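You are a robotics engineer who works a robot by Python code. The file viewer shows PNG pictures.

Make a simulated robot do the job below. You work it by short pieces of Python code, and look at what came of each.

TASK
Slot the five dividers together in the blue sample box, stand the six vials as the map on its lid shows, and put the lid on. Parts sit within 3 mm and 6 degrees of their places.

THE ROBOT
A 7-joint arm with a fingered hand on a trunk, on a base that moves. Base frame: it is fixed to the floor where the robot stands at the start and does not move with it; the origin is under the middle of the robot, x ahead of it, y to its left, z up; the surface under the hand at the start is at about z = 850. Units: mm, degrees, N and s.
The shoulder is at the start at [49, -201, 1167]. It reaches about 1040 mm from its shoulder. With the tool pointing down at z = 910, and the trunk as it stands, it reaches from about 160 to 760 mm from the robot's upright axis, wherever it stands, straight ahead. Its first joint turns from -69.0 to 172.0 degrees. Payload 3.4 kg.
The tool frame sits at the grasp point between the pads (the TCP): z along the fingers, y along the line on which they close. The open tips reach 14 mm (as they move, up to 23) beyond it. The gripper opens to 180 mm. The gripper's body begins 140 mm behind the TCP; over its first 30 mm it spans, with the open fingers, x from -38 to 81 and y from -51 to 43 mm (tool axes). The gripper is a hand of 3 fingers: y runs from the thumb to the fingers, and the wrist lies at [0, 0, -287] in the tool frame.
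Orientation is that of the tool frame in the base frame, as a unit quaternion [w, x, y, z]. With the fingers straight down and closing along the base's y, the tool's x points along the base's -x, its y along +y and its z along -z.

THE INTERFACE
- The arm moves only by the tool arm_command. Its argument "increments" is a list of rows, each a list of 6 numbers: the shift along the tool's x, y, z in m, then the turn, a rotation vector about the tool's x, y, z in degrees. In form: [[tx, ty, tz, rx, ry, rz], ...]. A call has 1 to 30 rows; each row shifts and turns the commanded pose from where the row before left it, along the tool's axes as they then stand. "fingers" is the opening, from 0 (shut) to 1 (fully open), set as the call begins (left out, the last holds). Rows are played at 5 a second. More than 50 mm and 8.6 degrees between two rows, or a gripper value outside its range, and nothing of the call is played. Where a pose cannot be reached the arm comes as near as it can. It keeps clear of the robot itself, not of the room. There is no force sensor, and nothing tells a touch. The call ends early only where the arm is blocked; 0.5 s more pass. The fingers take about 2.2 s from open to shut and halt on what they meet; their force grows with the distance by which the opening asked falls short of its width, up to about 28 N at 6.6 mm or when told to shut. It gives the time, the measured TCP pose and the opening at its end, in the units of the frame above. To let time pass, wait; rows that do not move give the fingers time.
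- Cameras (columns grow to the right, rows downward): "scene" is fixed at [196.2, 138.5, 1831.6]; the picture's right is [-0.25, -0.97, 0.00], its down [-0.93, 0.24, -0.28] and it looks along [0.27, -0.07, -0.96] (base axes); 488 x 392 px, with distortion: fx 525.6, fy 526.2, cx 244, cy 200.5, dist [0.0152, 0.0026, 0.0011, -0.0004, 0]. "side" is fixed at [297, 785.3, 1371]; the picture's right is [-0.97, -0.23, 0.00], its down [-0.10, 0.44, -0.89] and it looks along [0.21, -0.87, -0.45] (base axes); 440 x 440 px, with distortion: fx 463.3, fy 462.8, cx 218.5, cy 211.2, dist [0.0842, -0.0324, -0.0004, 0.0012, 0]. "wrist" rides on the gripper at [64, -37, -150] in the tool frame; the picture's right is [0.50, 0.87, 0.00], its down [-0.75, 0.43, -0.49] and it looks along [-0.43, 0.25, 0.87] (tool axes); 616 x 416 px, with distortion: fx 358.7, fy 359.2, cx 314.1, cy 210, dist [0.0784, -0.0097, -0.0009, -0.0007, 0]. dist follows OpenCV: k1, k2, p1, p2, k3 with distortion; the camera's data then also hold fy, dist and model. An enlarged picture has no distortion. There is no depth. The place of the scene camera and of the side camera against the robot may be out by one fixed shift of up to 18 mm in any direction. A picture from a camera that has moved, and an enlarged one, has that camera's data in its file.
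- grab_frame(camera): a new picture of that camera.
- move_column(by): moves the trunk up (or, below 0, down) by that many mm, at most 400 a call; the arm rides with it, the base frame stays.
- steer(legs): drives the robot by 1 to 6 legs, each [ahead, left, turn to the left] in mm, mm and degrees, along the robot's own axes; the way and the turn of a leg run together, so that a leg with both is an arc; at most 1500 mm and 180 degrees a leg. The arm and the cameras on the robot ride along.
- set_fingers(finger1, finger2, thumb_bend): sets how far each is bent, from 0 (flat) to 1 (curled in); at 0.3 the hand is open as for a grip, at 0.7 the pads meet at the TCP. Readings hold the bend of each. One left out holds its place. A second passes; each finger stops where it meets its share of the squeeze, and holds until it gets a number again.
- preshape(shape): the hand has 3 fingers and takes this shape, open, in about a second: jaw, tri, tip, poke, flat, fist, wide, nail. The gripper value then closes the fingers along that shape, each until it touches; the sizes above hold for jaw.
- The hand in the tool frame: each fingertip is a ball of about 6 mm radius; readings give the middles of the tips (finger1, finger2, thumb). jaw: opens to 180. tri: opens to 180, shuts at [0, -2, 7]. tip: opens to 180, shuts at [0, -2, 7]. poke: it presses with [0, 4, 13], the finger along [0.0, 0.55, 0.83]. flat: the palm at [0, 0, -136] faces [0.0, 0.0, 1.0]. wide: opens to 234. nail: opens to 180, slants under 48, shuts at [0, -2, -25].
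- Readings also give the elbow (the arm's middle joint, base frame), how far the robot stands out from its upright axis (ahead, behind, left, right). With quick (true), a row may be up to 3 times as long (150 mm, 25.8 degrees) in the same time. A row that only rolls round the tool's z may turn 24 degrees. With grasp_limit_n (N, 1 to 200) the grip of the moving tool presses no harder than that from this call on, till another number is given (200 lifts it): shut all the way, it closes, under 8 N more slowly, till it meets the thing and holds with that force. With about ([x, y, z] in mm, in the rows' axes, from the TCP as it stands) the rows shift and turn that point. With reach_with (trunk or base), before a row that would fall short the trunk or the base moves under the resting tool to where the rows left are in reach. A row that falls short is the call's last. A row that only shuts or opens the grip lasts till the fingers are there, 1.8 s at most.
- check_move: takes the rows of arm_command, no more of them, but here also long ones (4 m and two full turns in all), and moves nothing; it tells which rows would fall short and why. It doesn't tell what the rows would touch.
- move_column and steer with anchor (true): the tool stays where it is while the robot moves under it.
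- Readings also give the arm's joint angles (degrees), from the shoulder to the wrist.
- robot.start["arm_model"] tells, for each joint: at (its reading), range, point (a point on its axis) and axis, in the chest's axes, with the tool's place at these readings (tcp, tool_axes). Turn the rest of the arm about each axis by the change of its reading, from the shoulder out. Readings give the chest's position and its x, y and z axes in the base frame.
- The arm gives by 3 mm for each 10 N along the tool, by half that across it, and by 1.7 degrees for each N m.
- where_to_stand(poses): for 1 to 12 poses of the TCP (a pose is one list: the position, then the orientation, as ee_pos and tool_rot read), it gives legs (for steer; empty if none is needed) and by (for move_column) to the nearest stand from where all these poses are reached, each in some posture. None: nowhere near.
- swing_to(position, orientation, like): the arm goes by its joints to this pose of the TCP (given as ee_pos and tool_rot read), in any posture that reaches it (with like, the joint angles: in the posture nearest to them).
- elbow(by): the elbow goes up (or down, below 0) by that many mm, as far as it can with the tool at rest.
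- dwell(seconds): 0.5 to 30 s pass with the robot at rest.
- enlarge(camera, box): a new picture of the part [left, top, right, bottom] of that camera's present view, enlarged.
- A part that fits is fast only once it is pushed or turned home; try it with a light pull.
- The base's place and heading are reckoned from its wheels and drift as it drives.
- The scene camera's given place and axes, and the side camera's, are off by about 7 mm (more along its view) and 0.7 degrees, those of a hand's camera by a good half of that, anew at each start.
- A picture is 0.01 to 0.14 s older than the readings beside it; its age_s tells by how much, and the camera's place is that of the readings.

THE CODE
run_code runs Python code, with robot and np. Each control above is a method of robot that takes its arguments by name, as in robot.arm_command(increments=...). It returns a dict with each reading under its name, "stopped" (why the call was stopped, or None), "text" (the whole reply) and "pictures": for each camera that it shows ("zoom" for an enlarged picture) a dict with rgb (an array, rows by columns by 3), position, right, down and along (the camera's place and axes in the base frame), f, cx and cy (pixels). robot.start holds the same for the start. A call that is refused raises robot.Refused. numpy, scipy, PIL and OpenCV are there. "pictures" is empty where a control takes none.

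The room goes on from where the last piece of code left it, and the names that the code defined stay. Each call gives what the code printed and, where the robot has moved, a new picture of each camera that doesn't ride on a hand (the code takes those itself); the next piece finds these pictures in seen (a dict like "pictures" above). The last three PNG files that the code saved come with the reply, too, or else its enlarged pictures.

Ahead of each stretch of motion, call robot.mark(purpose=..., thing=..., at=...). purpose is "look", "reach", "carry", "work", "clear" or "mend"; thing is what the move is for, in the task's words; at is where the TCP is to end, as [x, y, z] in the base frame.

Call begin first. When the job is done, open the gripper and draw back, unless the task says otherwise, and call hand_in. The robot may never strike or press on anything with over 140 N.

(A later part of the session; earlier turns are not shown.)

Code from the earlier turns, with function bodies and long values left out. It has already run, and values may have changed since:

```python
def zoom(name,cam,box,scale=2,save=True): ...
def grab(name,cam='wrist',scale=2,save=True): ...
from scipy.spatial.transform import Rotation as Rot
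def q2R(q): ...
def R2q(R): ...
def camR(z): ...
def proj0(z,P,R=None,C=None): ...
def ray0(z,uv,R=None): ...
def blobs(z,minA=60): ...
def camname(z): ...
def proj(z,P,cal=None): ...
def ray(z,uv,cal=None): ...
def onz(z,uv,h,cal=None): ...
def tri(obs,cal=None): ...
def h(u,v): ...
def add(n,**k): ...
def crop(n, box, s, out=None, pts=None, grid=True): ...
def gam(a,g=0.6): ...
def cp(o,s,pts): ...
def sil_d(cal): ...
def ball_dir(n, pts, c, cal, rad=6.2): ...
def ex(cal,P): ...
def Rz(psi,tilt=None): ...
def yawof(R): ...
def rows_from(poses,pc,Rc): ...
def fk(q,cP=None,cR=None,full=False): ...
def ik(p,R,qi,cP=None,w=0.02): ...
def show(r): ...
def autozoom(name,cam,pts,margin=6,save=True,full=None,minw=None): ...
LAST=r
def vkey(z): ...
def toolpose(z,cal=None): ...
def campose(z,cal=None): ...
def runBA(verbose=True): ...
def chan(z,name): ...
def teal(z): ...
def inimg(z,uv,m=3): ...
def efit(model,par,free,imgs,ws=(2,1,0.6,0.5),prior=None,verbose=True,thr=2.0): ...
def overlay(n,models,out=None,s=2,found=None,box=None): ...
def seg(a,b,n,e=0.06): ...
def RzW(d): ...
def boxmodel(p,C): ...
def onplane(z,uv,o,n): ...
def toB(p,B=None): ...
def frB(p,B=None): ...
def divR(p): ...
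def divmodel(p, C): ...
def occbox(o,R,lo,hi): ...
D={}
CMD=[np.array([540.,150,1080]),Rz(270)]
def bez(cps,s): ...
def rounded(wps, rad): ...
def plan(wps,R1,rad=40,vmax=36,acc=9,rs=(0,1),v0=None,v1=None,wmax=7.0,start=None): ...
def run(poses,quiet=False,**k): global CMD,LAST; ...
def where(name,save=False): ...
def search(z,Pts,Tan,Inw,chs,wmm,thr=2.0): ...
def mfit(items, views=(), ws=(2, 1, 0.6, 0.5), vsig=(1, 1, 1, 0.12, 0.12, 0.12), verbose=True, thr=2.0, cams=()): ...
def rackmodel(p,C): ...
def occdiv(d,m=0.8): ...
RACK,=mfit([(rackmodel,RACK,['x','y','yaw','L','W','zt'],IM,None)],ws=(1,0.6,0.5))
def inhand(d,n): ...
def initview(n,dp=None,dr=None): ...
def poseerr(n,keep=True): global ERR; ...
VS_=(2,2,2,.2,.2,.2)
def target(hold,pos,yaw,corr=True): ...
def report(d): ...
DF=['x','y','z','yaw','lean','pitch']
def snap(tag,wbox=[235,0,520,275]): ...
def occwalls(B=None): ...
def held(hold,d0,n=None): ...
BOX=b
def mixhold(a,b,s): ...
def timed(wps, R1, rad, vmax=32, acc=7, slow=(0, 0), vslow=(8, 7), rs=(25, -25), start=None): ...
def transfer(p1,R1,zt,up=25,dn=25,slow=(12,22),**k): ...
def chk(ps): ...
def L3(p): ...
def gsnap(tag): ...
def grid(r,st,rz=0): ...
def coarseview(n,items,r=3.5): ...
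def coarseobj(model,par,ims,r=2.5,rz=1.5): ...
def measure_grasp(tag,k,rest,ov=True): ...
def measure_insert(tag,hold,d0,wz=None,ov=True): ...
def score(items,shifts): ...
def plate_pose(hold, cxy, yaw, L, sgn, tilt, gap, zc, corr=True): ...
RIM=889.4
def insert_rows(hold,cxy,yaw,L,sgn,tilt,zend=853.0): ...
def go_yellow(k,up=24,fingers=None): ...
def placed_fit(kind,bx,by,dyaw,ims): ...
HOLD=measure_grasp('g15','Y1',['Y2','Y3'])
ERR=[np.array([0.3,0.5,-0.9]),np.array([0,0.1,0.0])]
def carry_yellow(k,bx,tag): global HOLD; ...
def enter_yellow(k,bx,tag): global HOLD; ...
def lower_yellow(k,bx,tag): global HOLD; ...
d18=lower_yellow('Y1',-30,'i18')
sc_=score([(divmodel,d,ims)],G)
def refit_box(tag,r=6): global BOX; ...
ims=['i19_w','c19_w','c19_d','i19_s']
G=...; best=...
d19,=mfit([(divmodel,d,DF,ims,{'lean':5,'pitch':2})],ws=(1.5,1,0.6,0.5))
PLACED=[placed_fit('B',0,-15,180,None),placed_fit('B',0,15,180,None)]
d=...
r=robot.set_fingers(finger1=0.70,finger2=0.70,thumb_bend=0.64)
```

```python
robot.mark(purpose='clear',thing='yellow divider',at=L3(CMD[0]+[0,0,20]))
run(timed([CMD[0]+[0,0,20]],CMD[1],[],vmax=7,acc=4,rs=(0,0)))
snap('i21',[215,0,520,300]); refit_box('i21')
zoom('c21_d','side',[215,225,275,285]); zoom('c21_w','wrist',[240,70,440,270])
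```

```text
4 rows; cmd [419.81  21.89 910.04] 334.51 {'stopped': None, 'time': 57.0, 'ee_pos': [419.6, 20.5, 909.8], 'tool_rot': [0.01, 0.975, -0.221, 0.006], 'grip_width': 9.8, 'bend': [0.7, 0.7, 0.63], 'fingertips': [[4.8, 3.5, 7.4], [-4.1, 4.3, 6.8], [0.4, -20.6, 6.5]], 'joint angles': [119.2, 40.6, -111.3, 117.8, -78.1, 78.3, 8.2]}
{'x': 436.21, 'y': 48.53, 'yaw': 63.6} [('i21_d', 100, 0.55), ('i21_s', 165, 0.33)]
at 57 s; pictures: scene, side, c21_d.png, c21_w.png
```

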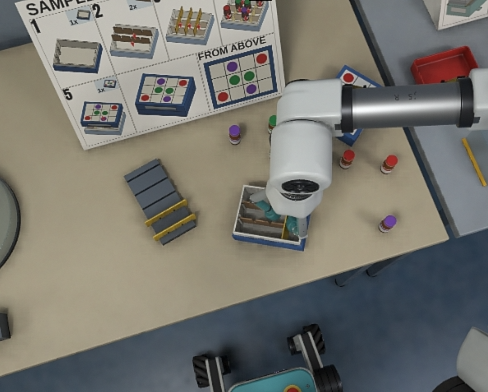

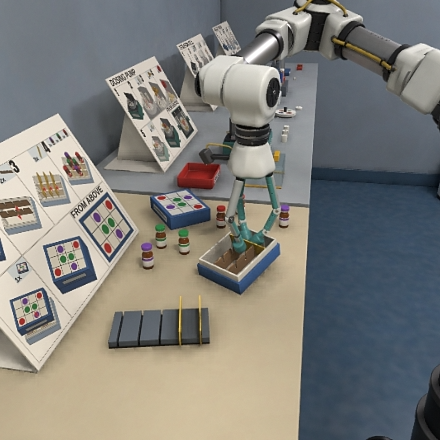

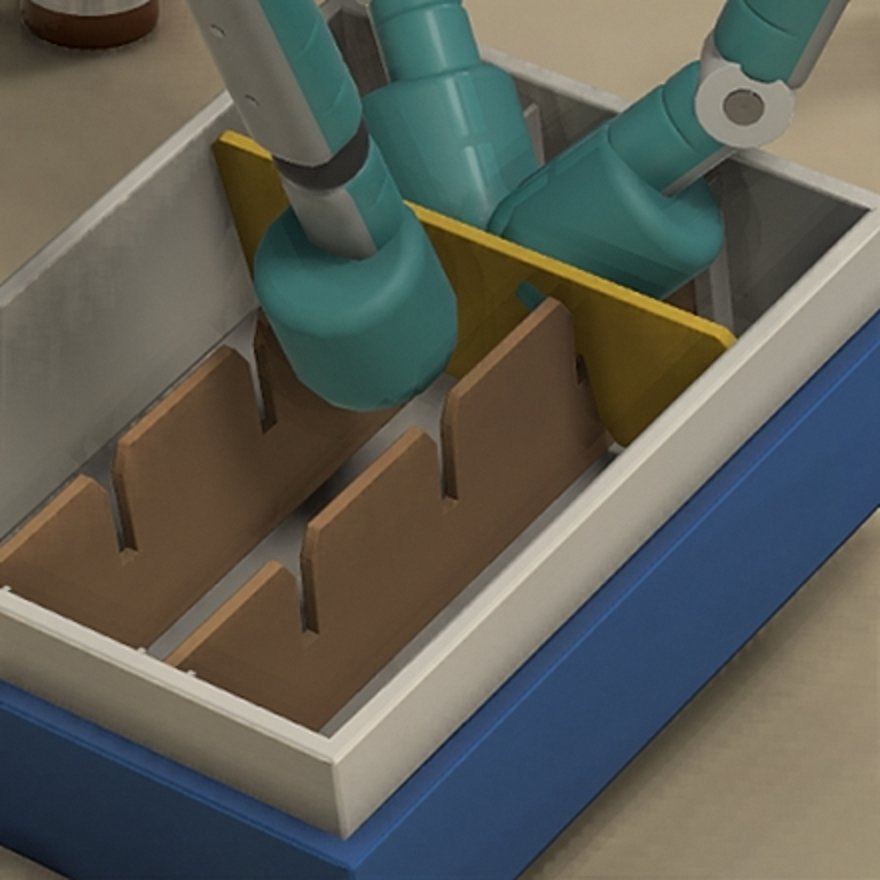

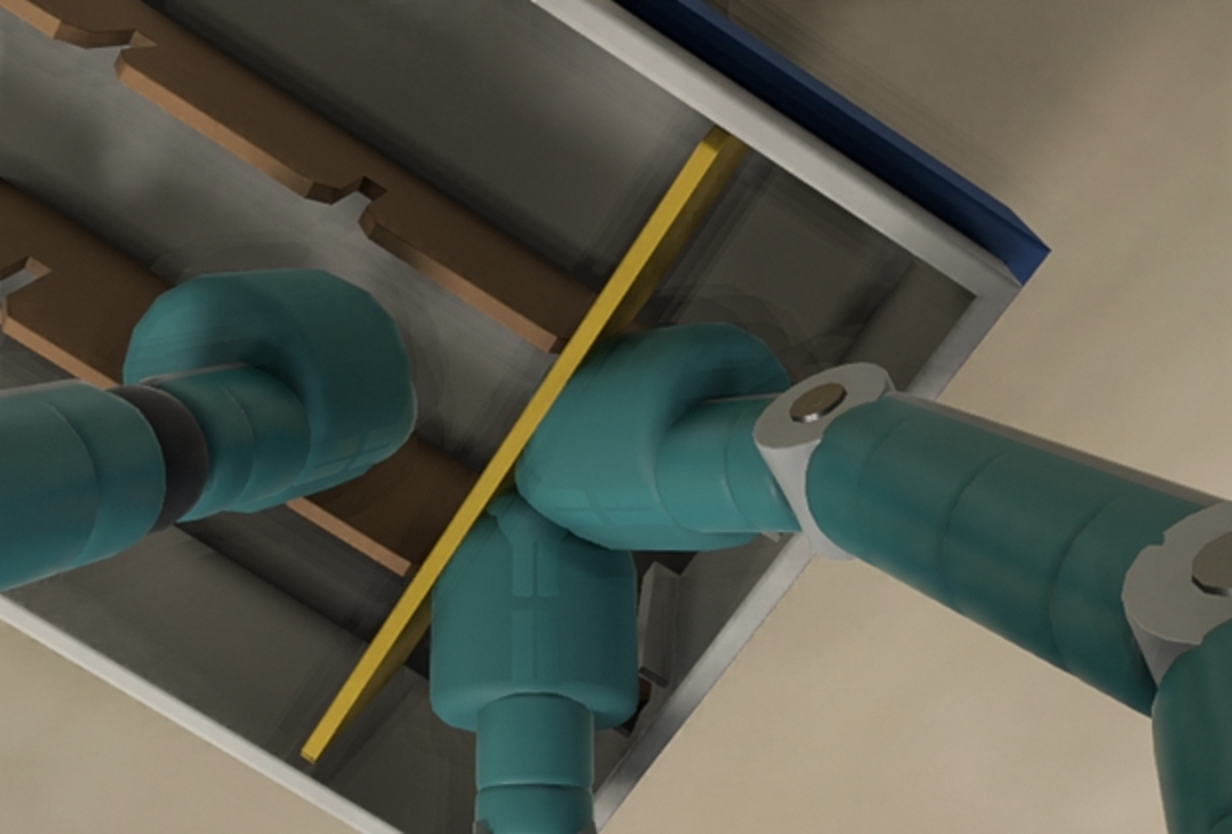

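```python
def box6(p,C):
    Q=RzW(p['yaw'])@Rot.from_euler('xy',[p['roll'],p['pitch']],degrees=True).as_matrix(); o=np.array([p['x'],p['y'],p['z']]); c0=np.array([0,0,850.])
    b=dict(p); b.update(x=0,y=0,yaw=0)
    Pt,T,I,ch,v=boxmodel(b,None if C is None else Q.T@(C-o)+c0)
    return (Pt-c0)@Q.T+o,T@Q.T,I@Q.T,ch,v
ims=['i21_d','i21_s']; best=None
for pit in np.arange(6,15,1.):
    b=dict(BOX); b.update(x=435.5,y=50.6,yaw=62.8,roll=0,pitch=pit,z=850+65.6*np.sin(np.radians(pit))); G=grid(9,0.75,0); s=score([(box6,b,ims)],G)
    if best is None or s.max()>best[0]: best=(s.max(),pit,G[s.argmax()],b)
print(best[:3]); b=best[3]; b['x']+=best[2][0]; b['y']+=best[2][1]
b21,=mfit([(box6,b,['x','y','z','yaw','roll','pitch'],ims,None)],ws=(2.5,1.5,1,0.6,0.5))
Q=RzW(b21['yaw'])@Rot.from_euler('xy',[b21['roll'],b21['pitch']],degrees=True).as_matrix(); o=np.array([b21['x'],b21['y'],b21['z']])
print('bottom corners z',[(o+Q@[a*65.6,c*50.6,0])[2].round(1) for a in(1,-1) for c in(1,-1)])
initview('i21_w'); coarseview('i21_w',[(box6,b21,['i21_w'])]); mfit([(box6,b21,[],['i21_w','c21_w'],None)],views=['i21_w'],ws=(1.5,1,0.6,0.5),vsig=VS_); p,R=poseerr('i21_w')
print('tips in box',[(Q.T@(p+R@np.array(t)-o)).round(1) for t in LAST['fingertips']])
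overlay('i21_d',[(box6,b21)])
```

```text
(np.float64(375.6871875710068), np.float64(11.0), array([-3.75, -6.75,  0.  ]))
{'x': 431.61, 'y': 43.86, 'z': 862.7, 'yaw': 63.43, 'roll': 0.18, 'pitch': 10.93} [('i21_d', 284, 0.14), ('i21_s', 225, 0.08)]
bottom corners z [np.float64(850.4), np.float64(850.1), np.float64(875.3), np.float64(875.0)]
{} [('i21_w', 146, 0.03), ('c21_w', 97, 0.05)]
view [-0.77  0.16 -0.48  0.1   0.46 -0.04]
true tool [419.62  21.12 909.18] minus cmd [-0.19 -0.78 -0.86] rot [ 0.05  0.4  -0.07]
tips in box [array([-36.1,  -4.3,  33. ]), array([-37.2,   4.6,  33.2]), array([-12.6,   0.6,  37.9])]
at 57 s; pictures: i21_d_ov.png
```

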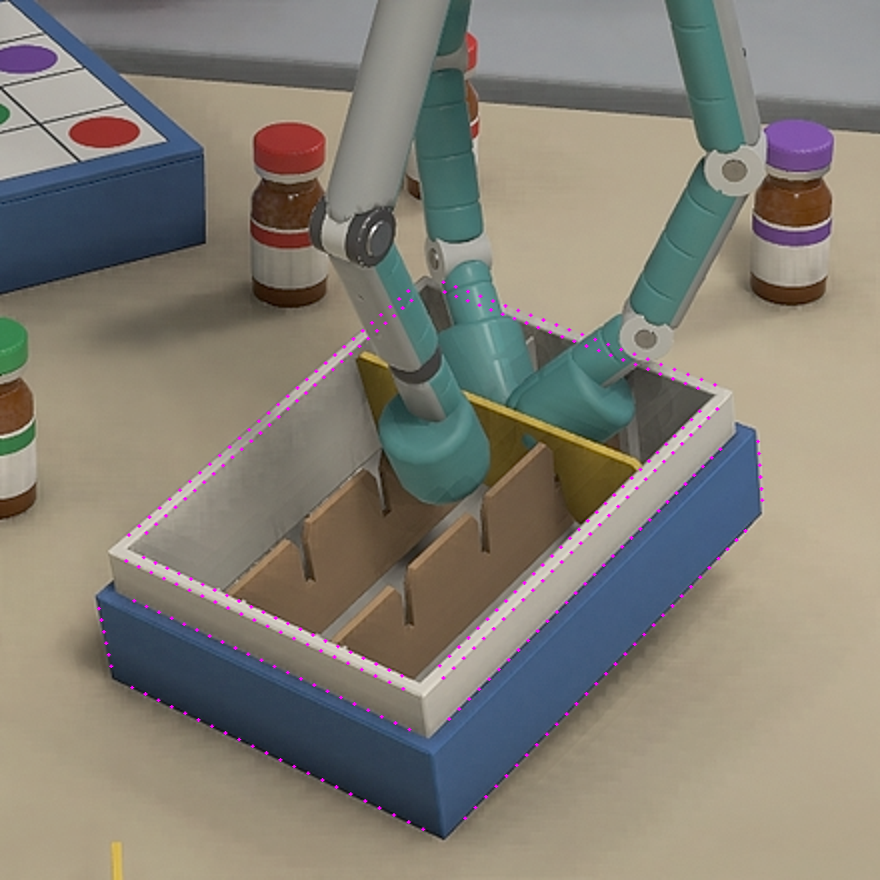

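```python
tgt=np.array([CMD[0][0],CMD[0][1],891.2])
robot.mark(purpose='mend',thing='sample box',at=L3(tgt))
run(timed([tgt],CMD[1],[],vmax=4,acc=2,rs=(0,0)))
r=robot.set_fingers(finger1=0.714,finger2=0.714); show(r); print(r['bend'])
def box_state(tag,r=8,ov=True):
    global BOX
    snap(tag,[215,0,520,300]); ims=[tag+'_d',tag+'_s']; b=coarseobj(boxmodel,BOX,ims,r,0); b.update(z=850.,roll=0.,pitch=0.)
    b,=mfit([(box6,b,['x','y','z','yaw','roll','pitch'],ims,None)],ws=(2.5,1.5,1,0.6,0.5))
    if abs(b['pitch'])<0.4 and abs(b['roll'])<0.4: refit_box(tag,r)
    return b
b22=box_state('i22'); zoom('c22_d','side',[215,225,275,285]); zoom('c22_w','wrist',[240,70,440,270])
```

```text
6 rows; cmd [419.81  21.89 891.2 ] 334.51 {'stopped': None, 'time': 58.9, 'ee_pos': [419.7, 22.7, 890.5], 'tool_rot': [0.01, 0.975, -0.221, 0.007], 'grip_width': 8.8, 'bend': [0.7, 0.7, 0.63], 'fingertips': [[3.1, 2.8, 7.5], [-4.0, 3.1, 7.7], [0.4, -20.6, 6.5]], 'joint angles': [117.3, 40.3, -112.1, 117.9, -80.2, 77.0, 8.9]}
{'stopped': None, 'time': 59.9, 'ee_pos': [419.8, 22.6, 890.4], 'tool_rot': [0.01, 0.975, -0.221, 0.007], 'grip_width': 6.9, 'fingertips': [[3.3, 0.5, 5.0], [-4.3, 1.4, 5.7], [0.4, -20.6, 6.5]], 'joint angles': [117.3, 40.3, -112.1, 117.9, -80.2, 77.0, 8.8], 'robot x, y, heading': [3.0, 118.5, 0.0], 'chest position': [34.5, 114.8, 1162.2]}
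[0.71, 0.71, 0.63]
{'x': 436.08, 'y': 52.53, 'z': 850.87, 'yaw': 63.14, 'roll': 0.14, 'pitch': 0.62} [('i22_d', 285, 0.15), ('i22_s', 240, 0.06)]
at 60 s; pictures: scene, side, c22_d.png, c22_w.png
```

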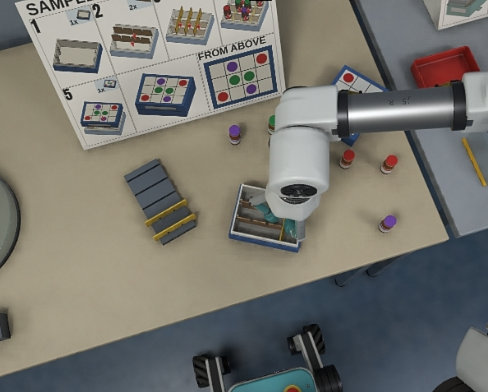

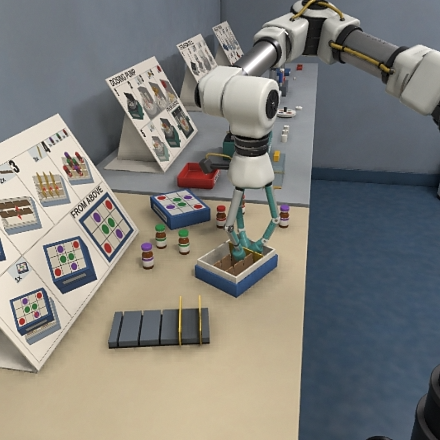

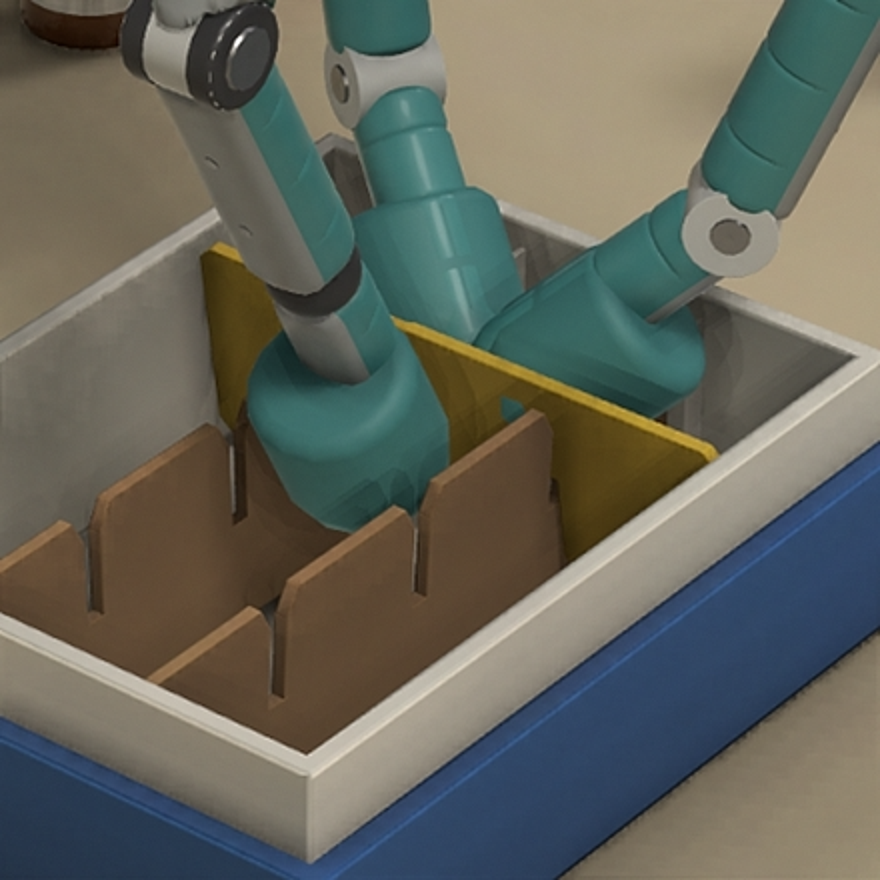

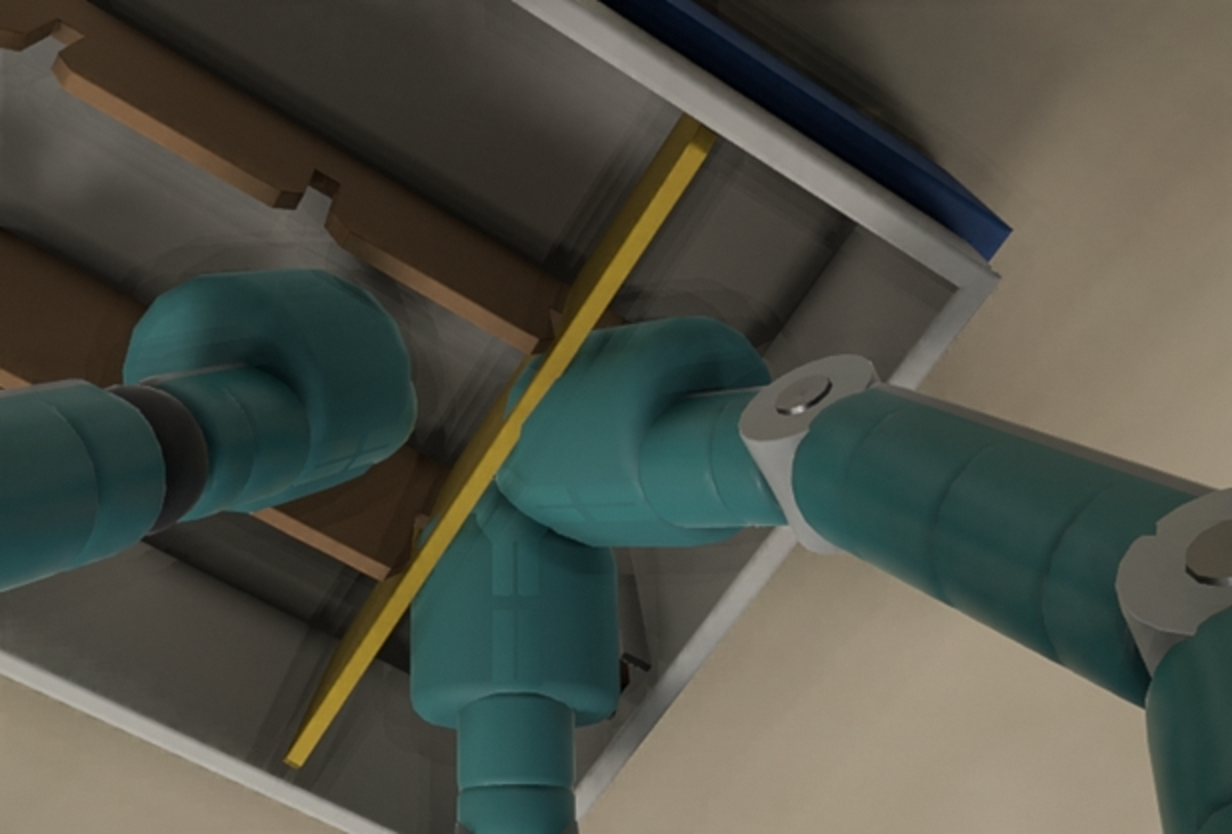

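```python
pv=CMD[0]+CMD[1]@np.array([-14.6,8,3.5]); c0,R0c=CMD[0].copy(),CMD[1].copy(); ps=[]
for a,dz in [(1.5,-0.6),(4.5,-1),(8,-1),(11,-0.8),(12,0),(12,2),(12,4)]:
    Q=Rot.from_rotvec(R0c[:,1]*np.radians(a)).as_matrix(); ps.append((pv+Q@(c0-pv)+[0,0,dz],Q@R0c))
chk(ps); robot.mark(purpose='mend',thing='sample box',at=L3(ps[-1][0])); run(ps)
b23=box_state('i23'); zoom('c23_d','side',[215,225,275,285]); zoom('c23_w','wrist',[240,70,440,270])
```

```text
7 rows; cmd [418.84  22.41 898.14] 334.69 {'stopped': None, 'time': 61.9, 'ee_pos': [418.9, 22.3, 897.5], 'tool_rot': [0.029, 0.97, -0.217, 0.109], 'grip_width': 6.8, 'bend': [0.7, 0.7, 0.64], 'fingertips': [[5.5, 2.1, 6.9], [-4.9, 2.2, 5.9], [0.2, -20.2, 7.3]], 'joint angles': [120.8, 35.6, -112.7, 125.1, -89.7, 77.9, 21.8]}
{'x': 434.87, 'y': 53.2, 'z': 850.32, 'yaw': 62.61, 'roll': 0.1, 'pitch': 0.15} [('i23_d', 287, 0.13), ('i23_s', 217, 0.07)]
{'x': 435.08, 'y': 53.15, 'yaw': 62.68} [('i23_d', 286, 0.15), ('i23_s', 217, 0.07)]
at 62 s; pictures: scene, side, c23_d.png, c23_w.png
```

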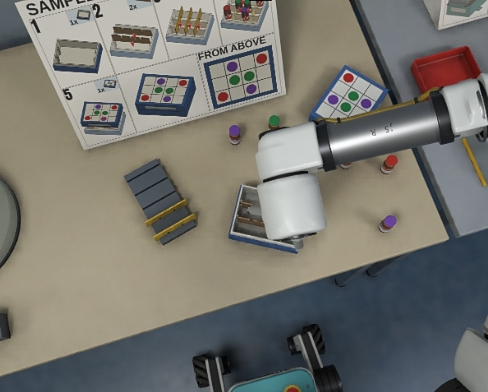

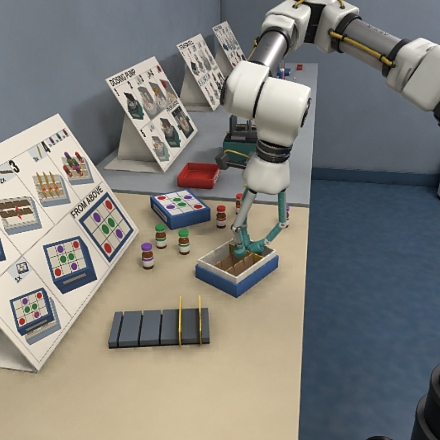

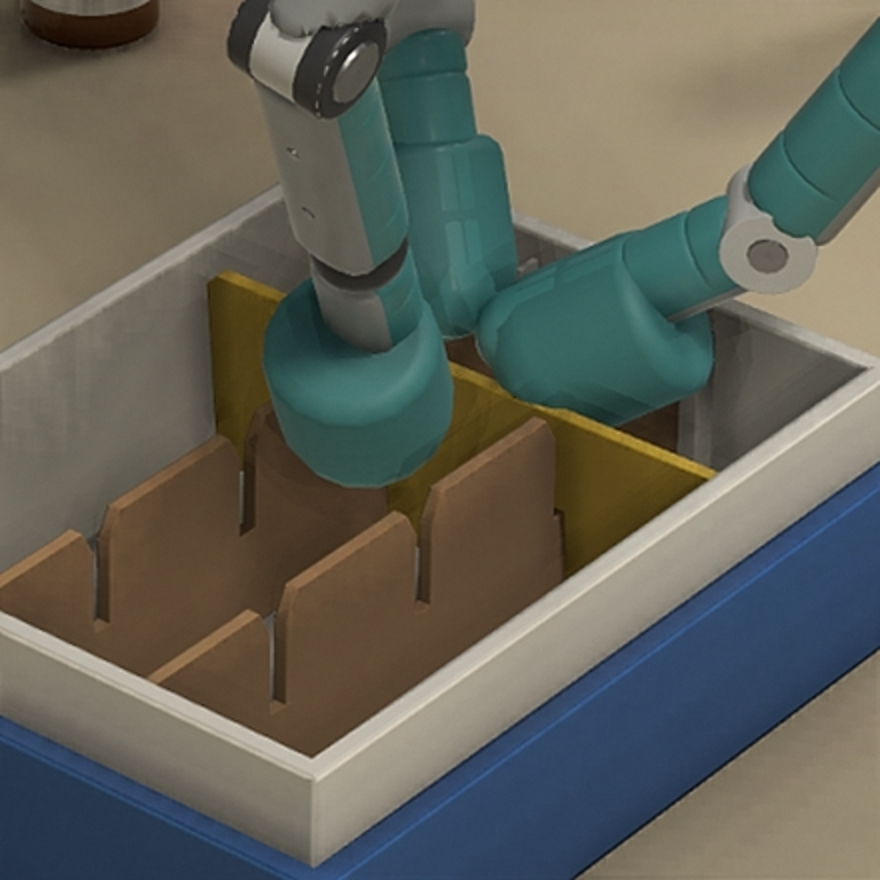

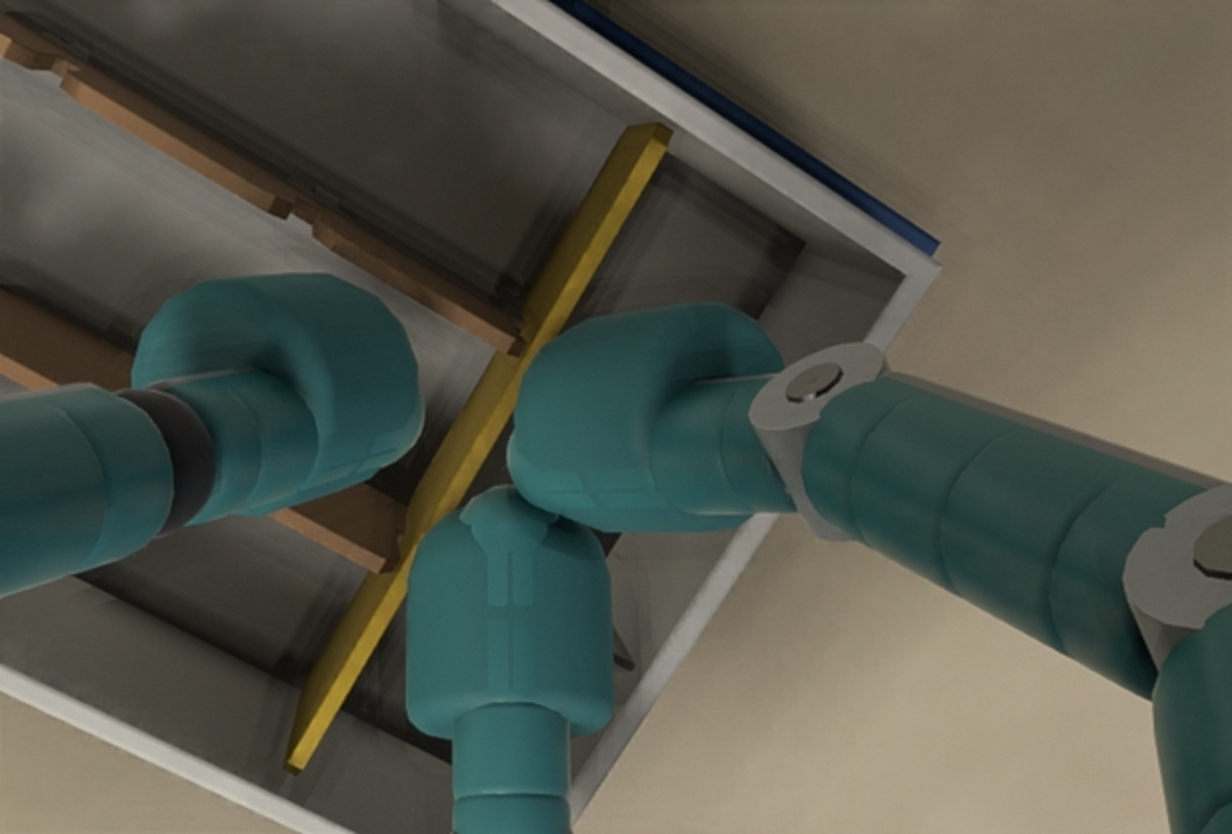

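```python
def hover_yellow(k,tag,rest,up=14):
    d=D[k]; Rg=Rz(286.6); g=np.array([d['x'],d['y'],910.])+Rg@np.array([0,2.8,0])-np.array([0.9,1.8,0])
    ps=transfer(g,Rg,938,up=up,dn=6,slow=(8,6),rs=(8,-8)); chk(ps)
    robot.mark(purpose='reach',thing='yellow divider',at=L3([g[0],g[1],887.5])); run(ps)
    RACK['occ']=[occdiv(D[j]) for j in [k]+rest]
    gsnap(tag); W=[tag+'_w',tag+'_w2']; initview(W[0],[0.9,1.8,-0.9],[0.27,0.3,0]); allk=[k]+rest
    coarseview(W[0],[(rackmodel,RACK,W)]+[(divmodel,D[j],W) for j in allk])
    mfit([(rackmodel,RACK,[],W,None)]+[(divmodel,D[j],[],W,None) for j in allk],views=[W[0]],ws=(1,0.6,0.5),vsig=VS_,verbose=False); poseerr(W[0])
    overlay(W[0],[(rackmodel,RACK)]+[(divmodel,D[j]) for j in allk]); inhand(D[k],W[0])
def box_look(tag,ys=()):
    global PLACED
    zoom(tag+'_s','scene',[220,172,320,262],save=False); zoom(tag+'_d','side',[190,218,285,313],save=False); refit_box(tag)
    PL=[placed_fit('B',0,-15,180,None),placed_fit('B',0,15,180,None)]+[placed_fit('Y',x,0,270,None) for x in ys]; out=[]
    for i,d in enumerate(PL):
        d=dict(d); d['occ']=d['occ']+[occdiv(o) for j,o in enumerate(PL) if j!=i]
        d,=mfit([(divmodel,d,DF,[tag+'_s',tag+'_d'],{'lean':2,'pitch':1,'x':0.7,'y':0.7})],ws=(1.5,0.8,0.5),verbose=False); report(d); out.append(d)
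    PLACED=PL
    for n in[tag+'_s',tag+'_d']: overlay(n,[(divmodel,d) for d in out])
hover_yellow('Y2','g24',['Y3']); box_look('b24',[-30])
```

```text
13 rows; cmd [489.4  233.51 910.  ] 286.6 {'stopped': None, 'time': 64.9, 'ee_pos': [489.0, 232.3, 911.0], 'tool_rot': [0.0, 0.803, -0.596, -0.001], 'grip_width': 6.8, 'bend': [0.7, 0.7, 0.64], 'fingertips': [[5.5, 2.1, 6.9], [-4.9, 2.2, 5.9], [0.2, -20.2, 7.3]], 'joint angles': [115.4, 8.4, -108.8, 87.1, -69.7, 76.1, 56.2]}
true tool [489.98 232.73 910.26] minus cmd [ 0.59 -0.78  0.26] rot [-0.05  0.04  0.27]
in hand: top middle [-2.38 -3.87 24.98] turn about tool xyz [ 0.47 -0.03  0.28]
{'x': 435.04, 'y': 53.15, 'yaw': 62.67} [('b24_d', 313, 0.15), ('b24_s', 324, 0.05)]
box frame: top mid [ 5.8000e-01 -1.4550e+01  8.8594e+02] bottom ends [[-58.07, -14.65, 854.21], [58.93, -14.68, 853.68]] yaw-box -0.01 lean 0.21 pitch -0.26
box frame: top mid [1.0000e-02 1.4850e+01 8.8619e+02] bottom ends [[-58.51, 14.79, 854.24], [58.49, 14.7, 854.15]] yaw-box -0.05 lean 0.18 pitch -0.04
box frame: top mid [-2.888e+01  2.500e-01  8.859e+02] bottom ends [[-28.67, -43.18, 853.81], [-29.93, 43.81, 854.0]] yaw-box 0.83 lean -0.75 pitch 0.12
at 65 s; pictures: scene, side, g24_w_ov.png, b24_s_ov.png, b24_d_ov.png
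```

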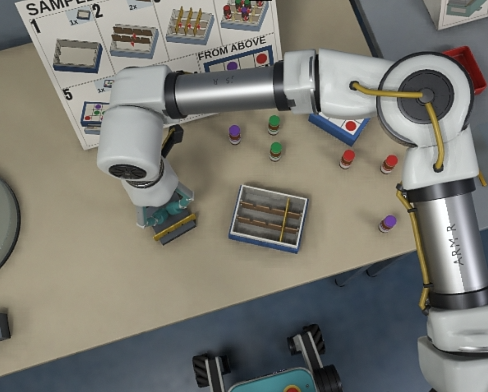

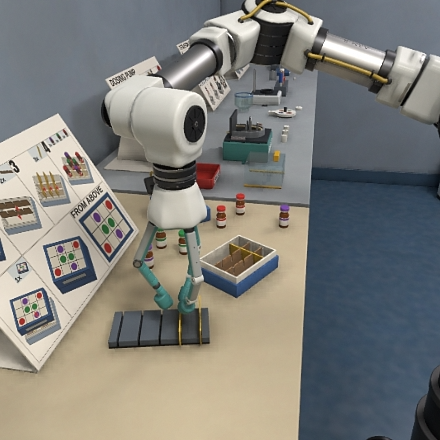

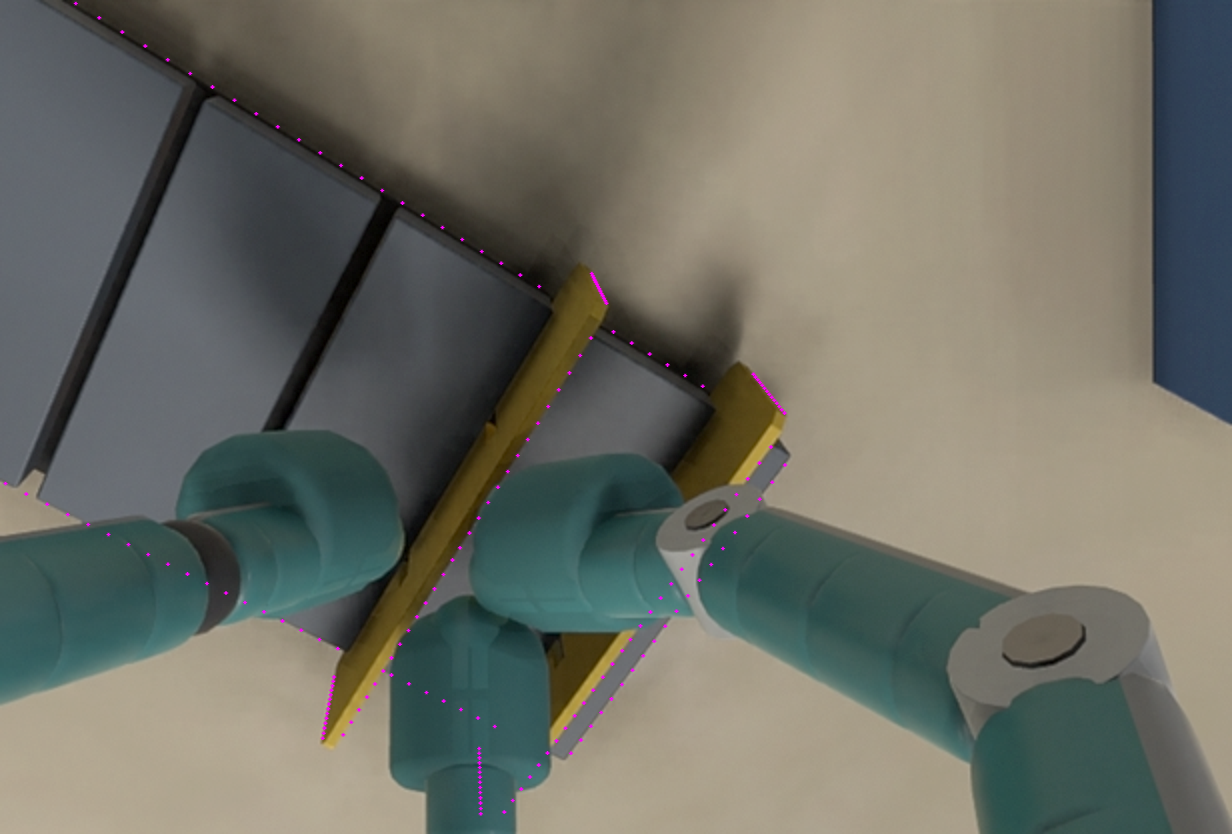

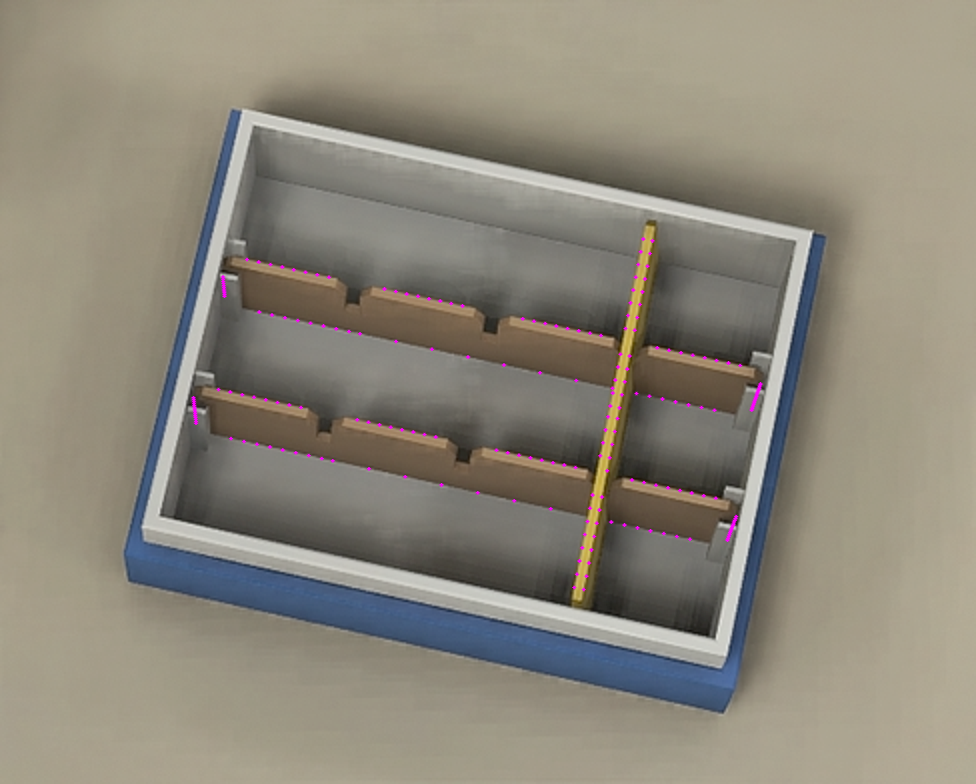

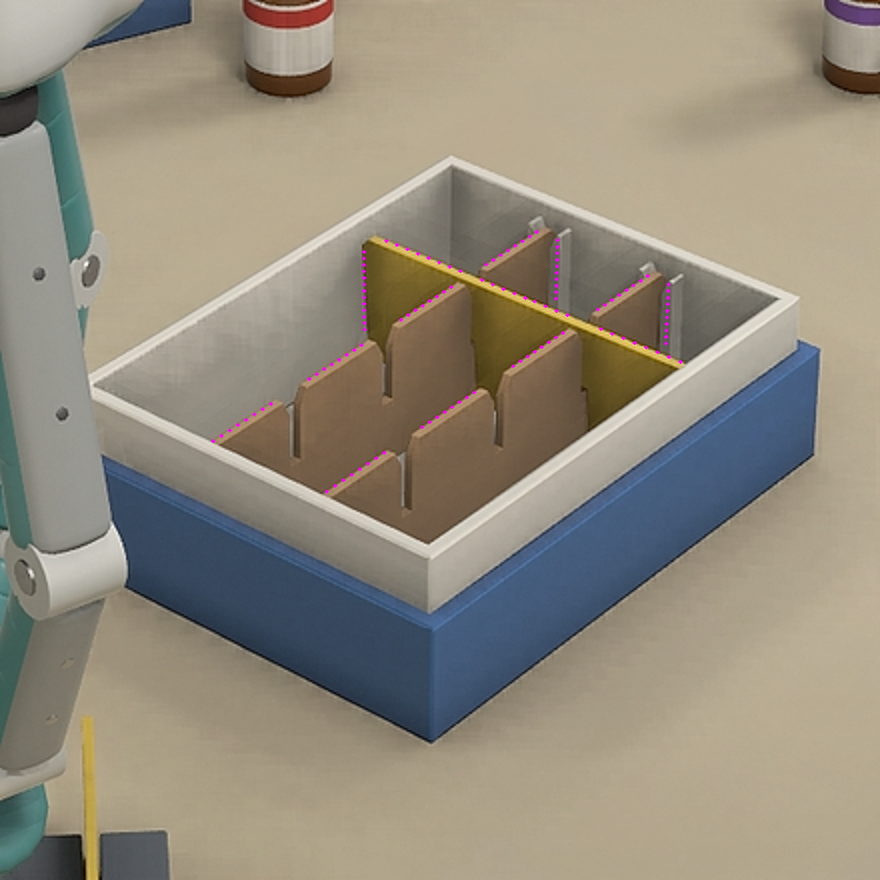

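```python
def pick_yellow(k,tag,rest):
    global HOLD
    d=D[k]; Rg=Rz(286.6); g=np.array([d['x'],d['y'],887.0])+Rg@np.array([0,2.7,0])-ERR[0]*[1,1,0]+[0,0,0.5]
    run(timed([[g[0],g[1],902],g],Rg,[(3,3)],vmax=7,acc=3,rs=(0,0)),fingers=16/180)
    run([(CMD[0],CMD[1])],fingers=0,grasp_limit_n=12)
    gsnap(tag); HOLD=measure_grasp(tag,k,rest)
pick_yellow('Y2','g25',['Y3'])
```

```text
5 rows; cmd [489.8  236.12 887.5 ] 286.6 {'stopped': None, 'time': 66.3, 'ee_pos': [490.7, 237.1, 887.8], 'tool_rot': [0.0, 0.804, -0.595, 0.0], 'grip_width': 17.5, 'bend': [0.67, 0.66, 0.66], 'fingertips': [[11.5, 7.4, 6.5], [-13.4, 6.9, 6.7], [0.2, -15.2, 7.1]], 'joint angles': [113.5, 7.5, -109.8, 86.7, -71.3, 74.4, 56.8]}
1 rows; cmd [489.8  236.12 887.5 ] 286.6 {'stopped': None, 'time': 67.6, 'ee_pos': [490.7, 237.2, 887.7], 'tool_rot': [0.0, 0.804, -0.595, 0.0], 'grip_width': 2.9, 'bend': [0.7, 0.7, 0.69], 'fingertips': [[4.5, 2.3, 5.9], [-3.7, 3.5, 6.8], [1.1, -7.4, 5.7]], 'joint angles': [113.5, 7.5, -109.8, 86.7, -71.3, 74.4, 56.8]}
true tool [490.34 237.36 886.64] minus cmd [ 0.54  1.24 -0.86] rot [0.   0.06 0.24]
{'x': 493.1, 'y': 236.2, 'z': 886.16, 'yaw': 287.0, 'lean': 0.41, 'pitch': -0.63} [('g25_w', 41, 0.02), ('g25_d', 34, 0.06), ('g25_s', 12, 0.06)]
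in hand: top middle [ 1.91 -2.3   0.47] turn about tool xyz [ 0.47  0.65 -0.16]
at 68 s; pictures: scene, side, g25_w_ov.png
```

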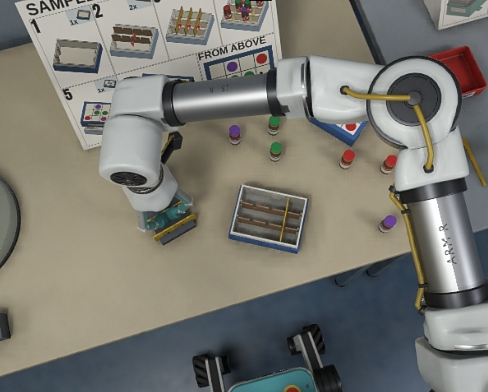

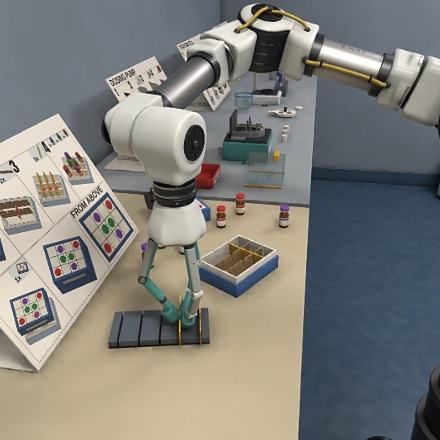

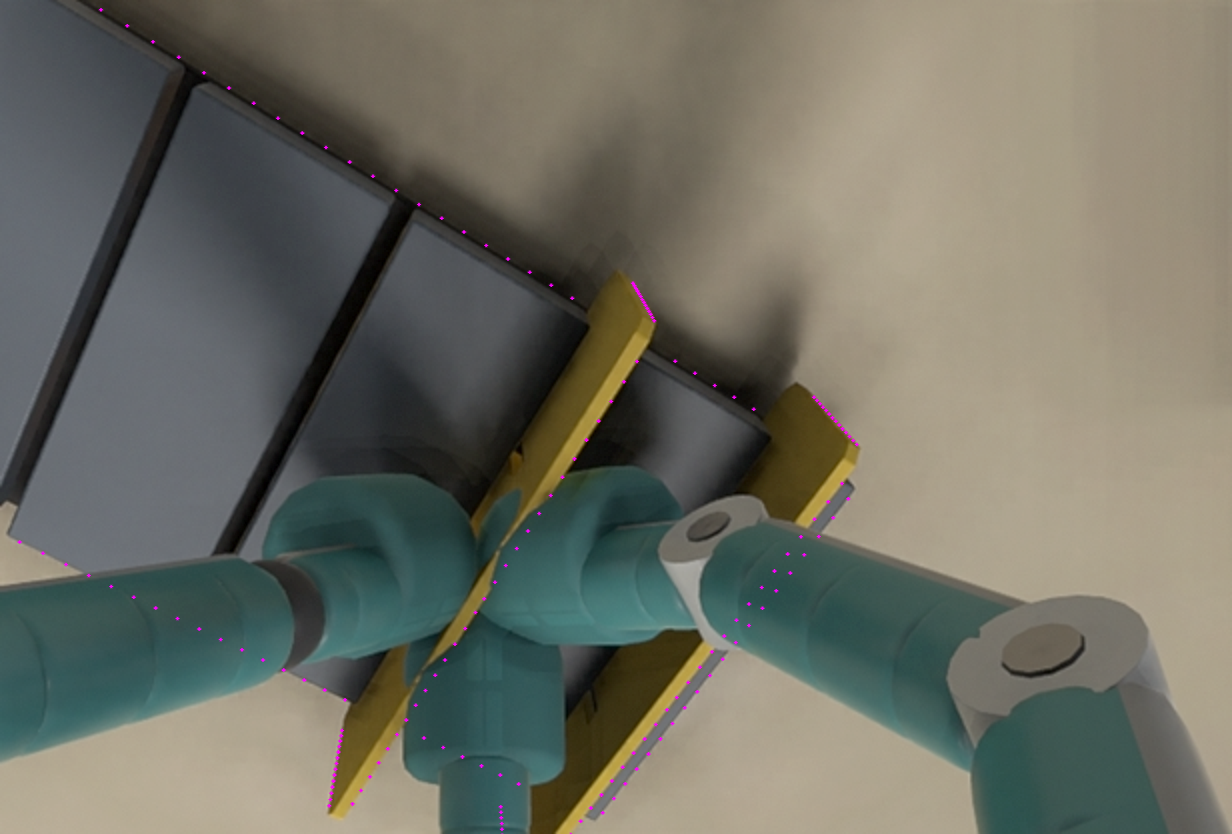

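```python
ERR=[np.array([0.7,-0.5,-0.4]),np.array([-0.1,0.0,-0.1])]
d26=carry_yellow('Y2',0.2,'i26')
```

```text
14 rows; cmd [430.87  53.09 931.13] 332.61 {'stopped': None, 'time': 70.8, 'ee_pos': [427.9, 52.2, 932.4], 'tool_rot': [0.01, 0.971, -0.236, 0.026], 'grip_width': 3.2, 'bend': [0.7, 0.7, 0.69], 'fingertips': [[4.5, 2.3, 5.9], [-3.7, 3.5, 6.8], [1.1, -7.4, 5.7]], 'joint angles': [118.1, 35.9, -106.1, 115.5, -78.0, 81.4, 13.5]}
{'x': 435.04, 'y': 53.15, 'yaw': 62.67} [('i26_d', 287, 0.17), ('i26_s', 272, 0.06)]
{} [('i26_w', 204, 0.03)]
view [ 0.34  0.14 -1.13 -0.03  0.01 -0.03]
true tool [428.57  53.05 932.4 ] minus cmd [-2.29 -0.04  1.26] rot [-0.04  0.29  0.08]
predicted
box frame: top mid [-7.6000e-01  3.7700e+00  9.3201e+02] bottom ends [[-0.65, -41.71, 902.89], [-0.94, 45.11, 897.26]] yaw-box 0.19 lean -0.08 pitch -3.71
{'x': 431.5, 'y': 54.08, 'z': 933.39, 'yaw': 332.74, 'lean': 0.45, 'pitch': -3.12} [('i26_w', 65, 0.03), ('i26_d', 79, 0.06), ('i26_s', 36, 0.12)]
box frame: top mid [-8.0000e-01  3.5800e+00  9.3339e+02] bottom ends [[-0.49, -41.6, 903.81], [-0.59, 45.27, 899.08]] yaw-box 0.07 lean 0.45 pitch -3.12
in hand: top middle [ 2.18 -2.25 -0.9 ] turn about tool xyz [ 0.99  0.06 -0.04]
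at 71 s; pictures: scene, side, i26_w_ov.png, i26_d_ov.png
```

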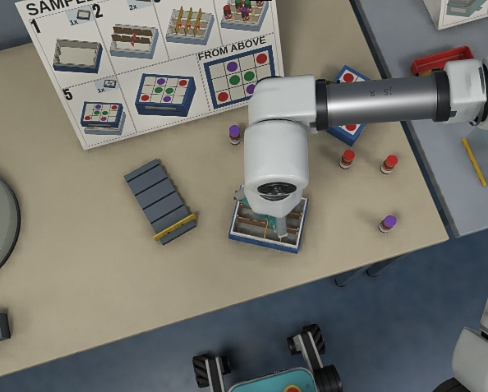

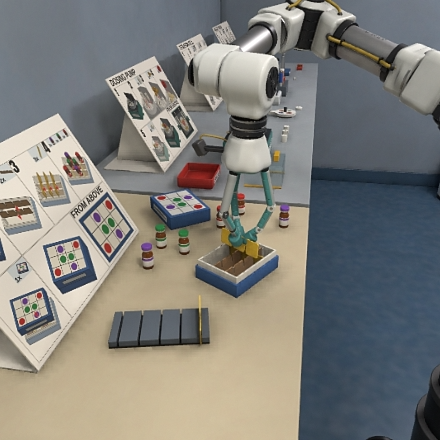

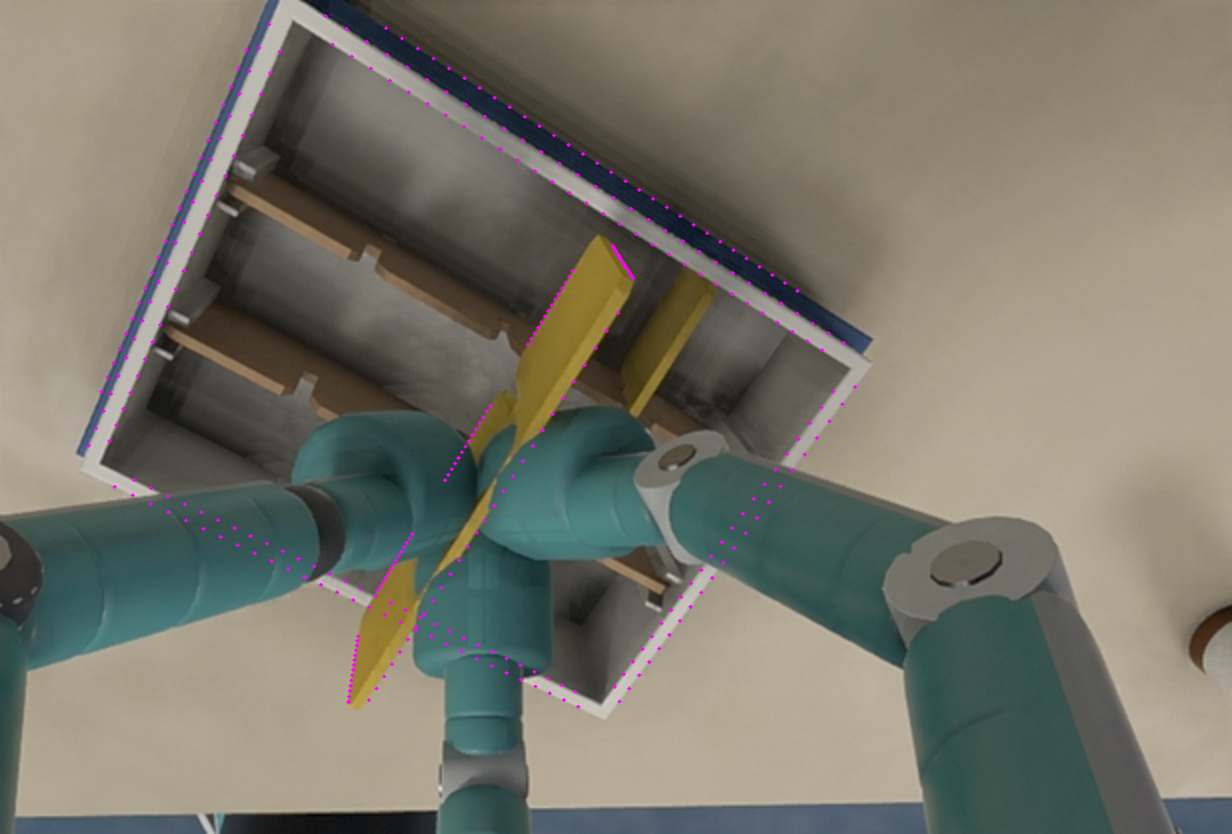

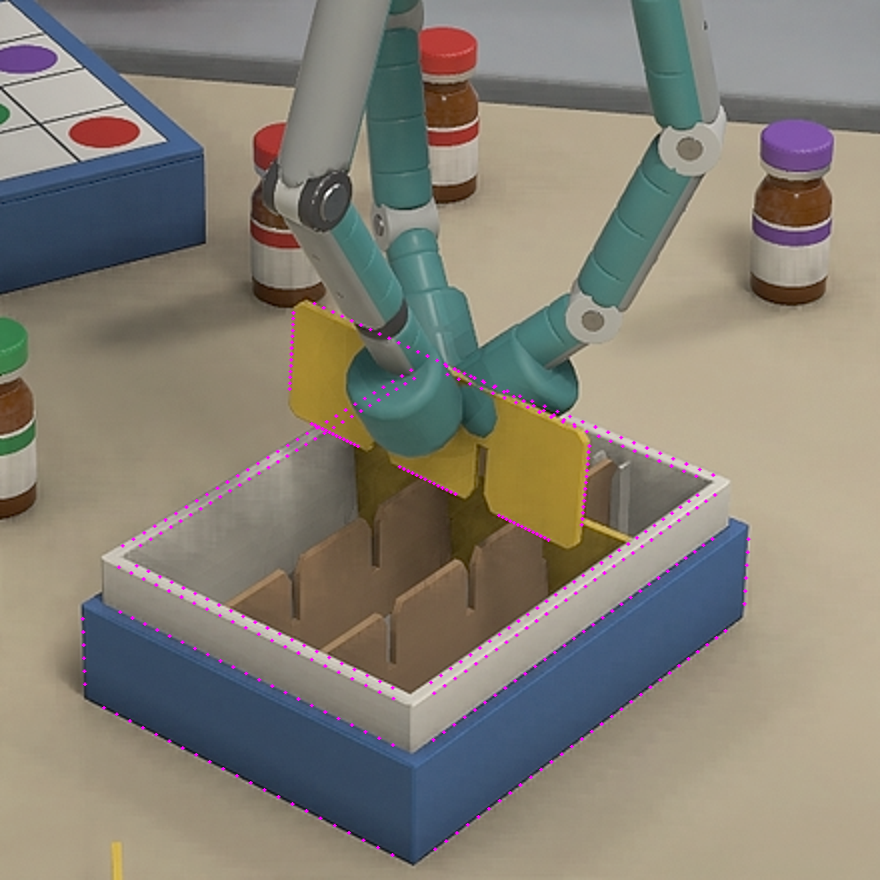

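```python
def dip(k,bx,tag):
    global HOLD
    f=lambda t,g,z:plate_pose(HOLD,(bx,0),BOX['yaw']+270,43.5,-1,t,g,z)
    run([f(3.7,1.7,RIM+7),f(4,2.0,RIM+4),f(4,2.0,RIM+0.5),f(4,2.0,RIM-2.2),f(4,2.0,RIM-3.2)]); snap(tag,[215,0,520,300]); d,HOLD=measure_insert(tag,HOLD,D[k]); return d
d27=dip('Y2',0.2,'i27')
```

```text
5 rows; cmd [433.72  52.73 918.88] 332.54 {'stopped': None, 'time': 72.3, 'ee_pos': [433.2, 52.5, 919.7], 'tool_rot': [0.017, 0.971, -0.236, 0.032], 'grip_width': 3.2, 'bend': [0.7, 0.7, 0.69], 'fingertips': [[4.5, 2.3, 5.9], [-3.7, 3.5, 6.8], [1.1, -7.4, 5.7]], 'joint angles': [118.5, 34.8, -108.2, 115.3, -79.1, 80.1, 14.0]}
{'x': 435.04, 'y': 53.15, 'yaw': 62.68} [('i27_d', 276, 0.17), ('i27_s', 275, 0.07)]
{} [('i27_w', 245, 0.05)]
view [ 1.37 -0.64 -0.29 -0.07 -0.05 -0.04]
true tool [432.71  52.51 918.59] minus cmd [-1.01 -0.22 -0.29] rot [-0.21  0.29  0.21]
predicted
box frame: top mid [ 6.300e-01 -3.300e-01  9.196e+02] bottom ends [[0.65, -46.0, 890.77], [0.45, 40.78, 884.59]] yaw-box 0.14 lean -0.16 pitch -4.08
{'x': 435.63, 'y': 53.61, 'z': 919.44, 'yaw': 332.77, 'lean': -0.38, 'pitch': -4.1} [('i27_w', 63, 0.03), ('i27_d', 76, 0.06), ('i27_s', 37, 0.19)]
box frame: top mid [ 6.8000e-01 -3.1000e-01  9.1944e+02] bottom ends [[0.54, -45.98, 890.63], [0.4, 40.79, 884.42]] yaw-box 0.09 lean -0.38 pitch -4.1
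in hand: top middle [ 2.14 -2.3  -0.75] turn about tool xyz [0.76 0.07 0.01]
at 72 s; pictures: scene, side, i27_w_ov.png, i27_d_ov.png
```

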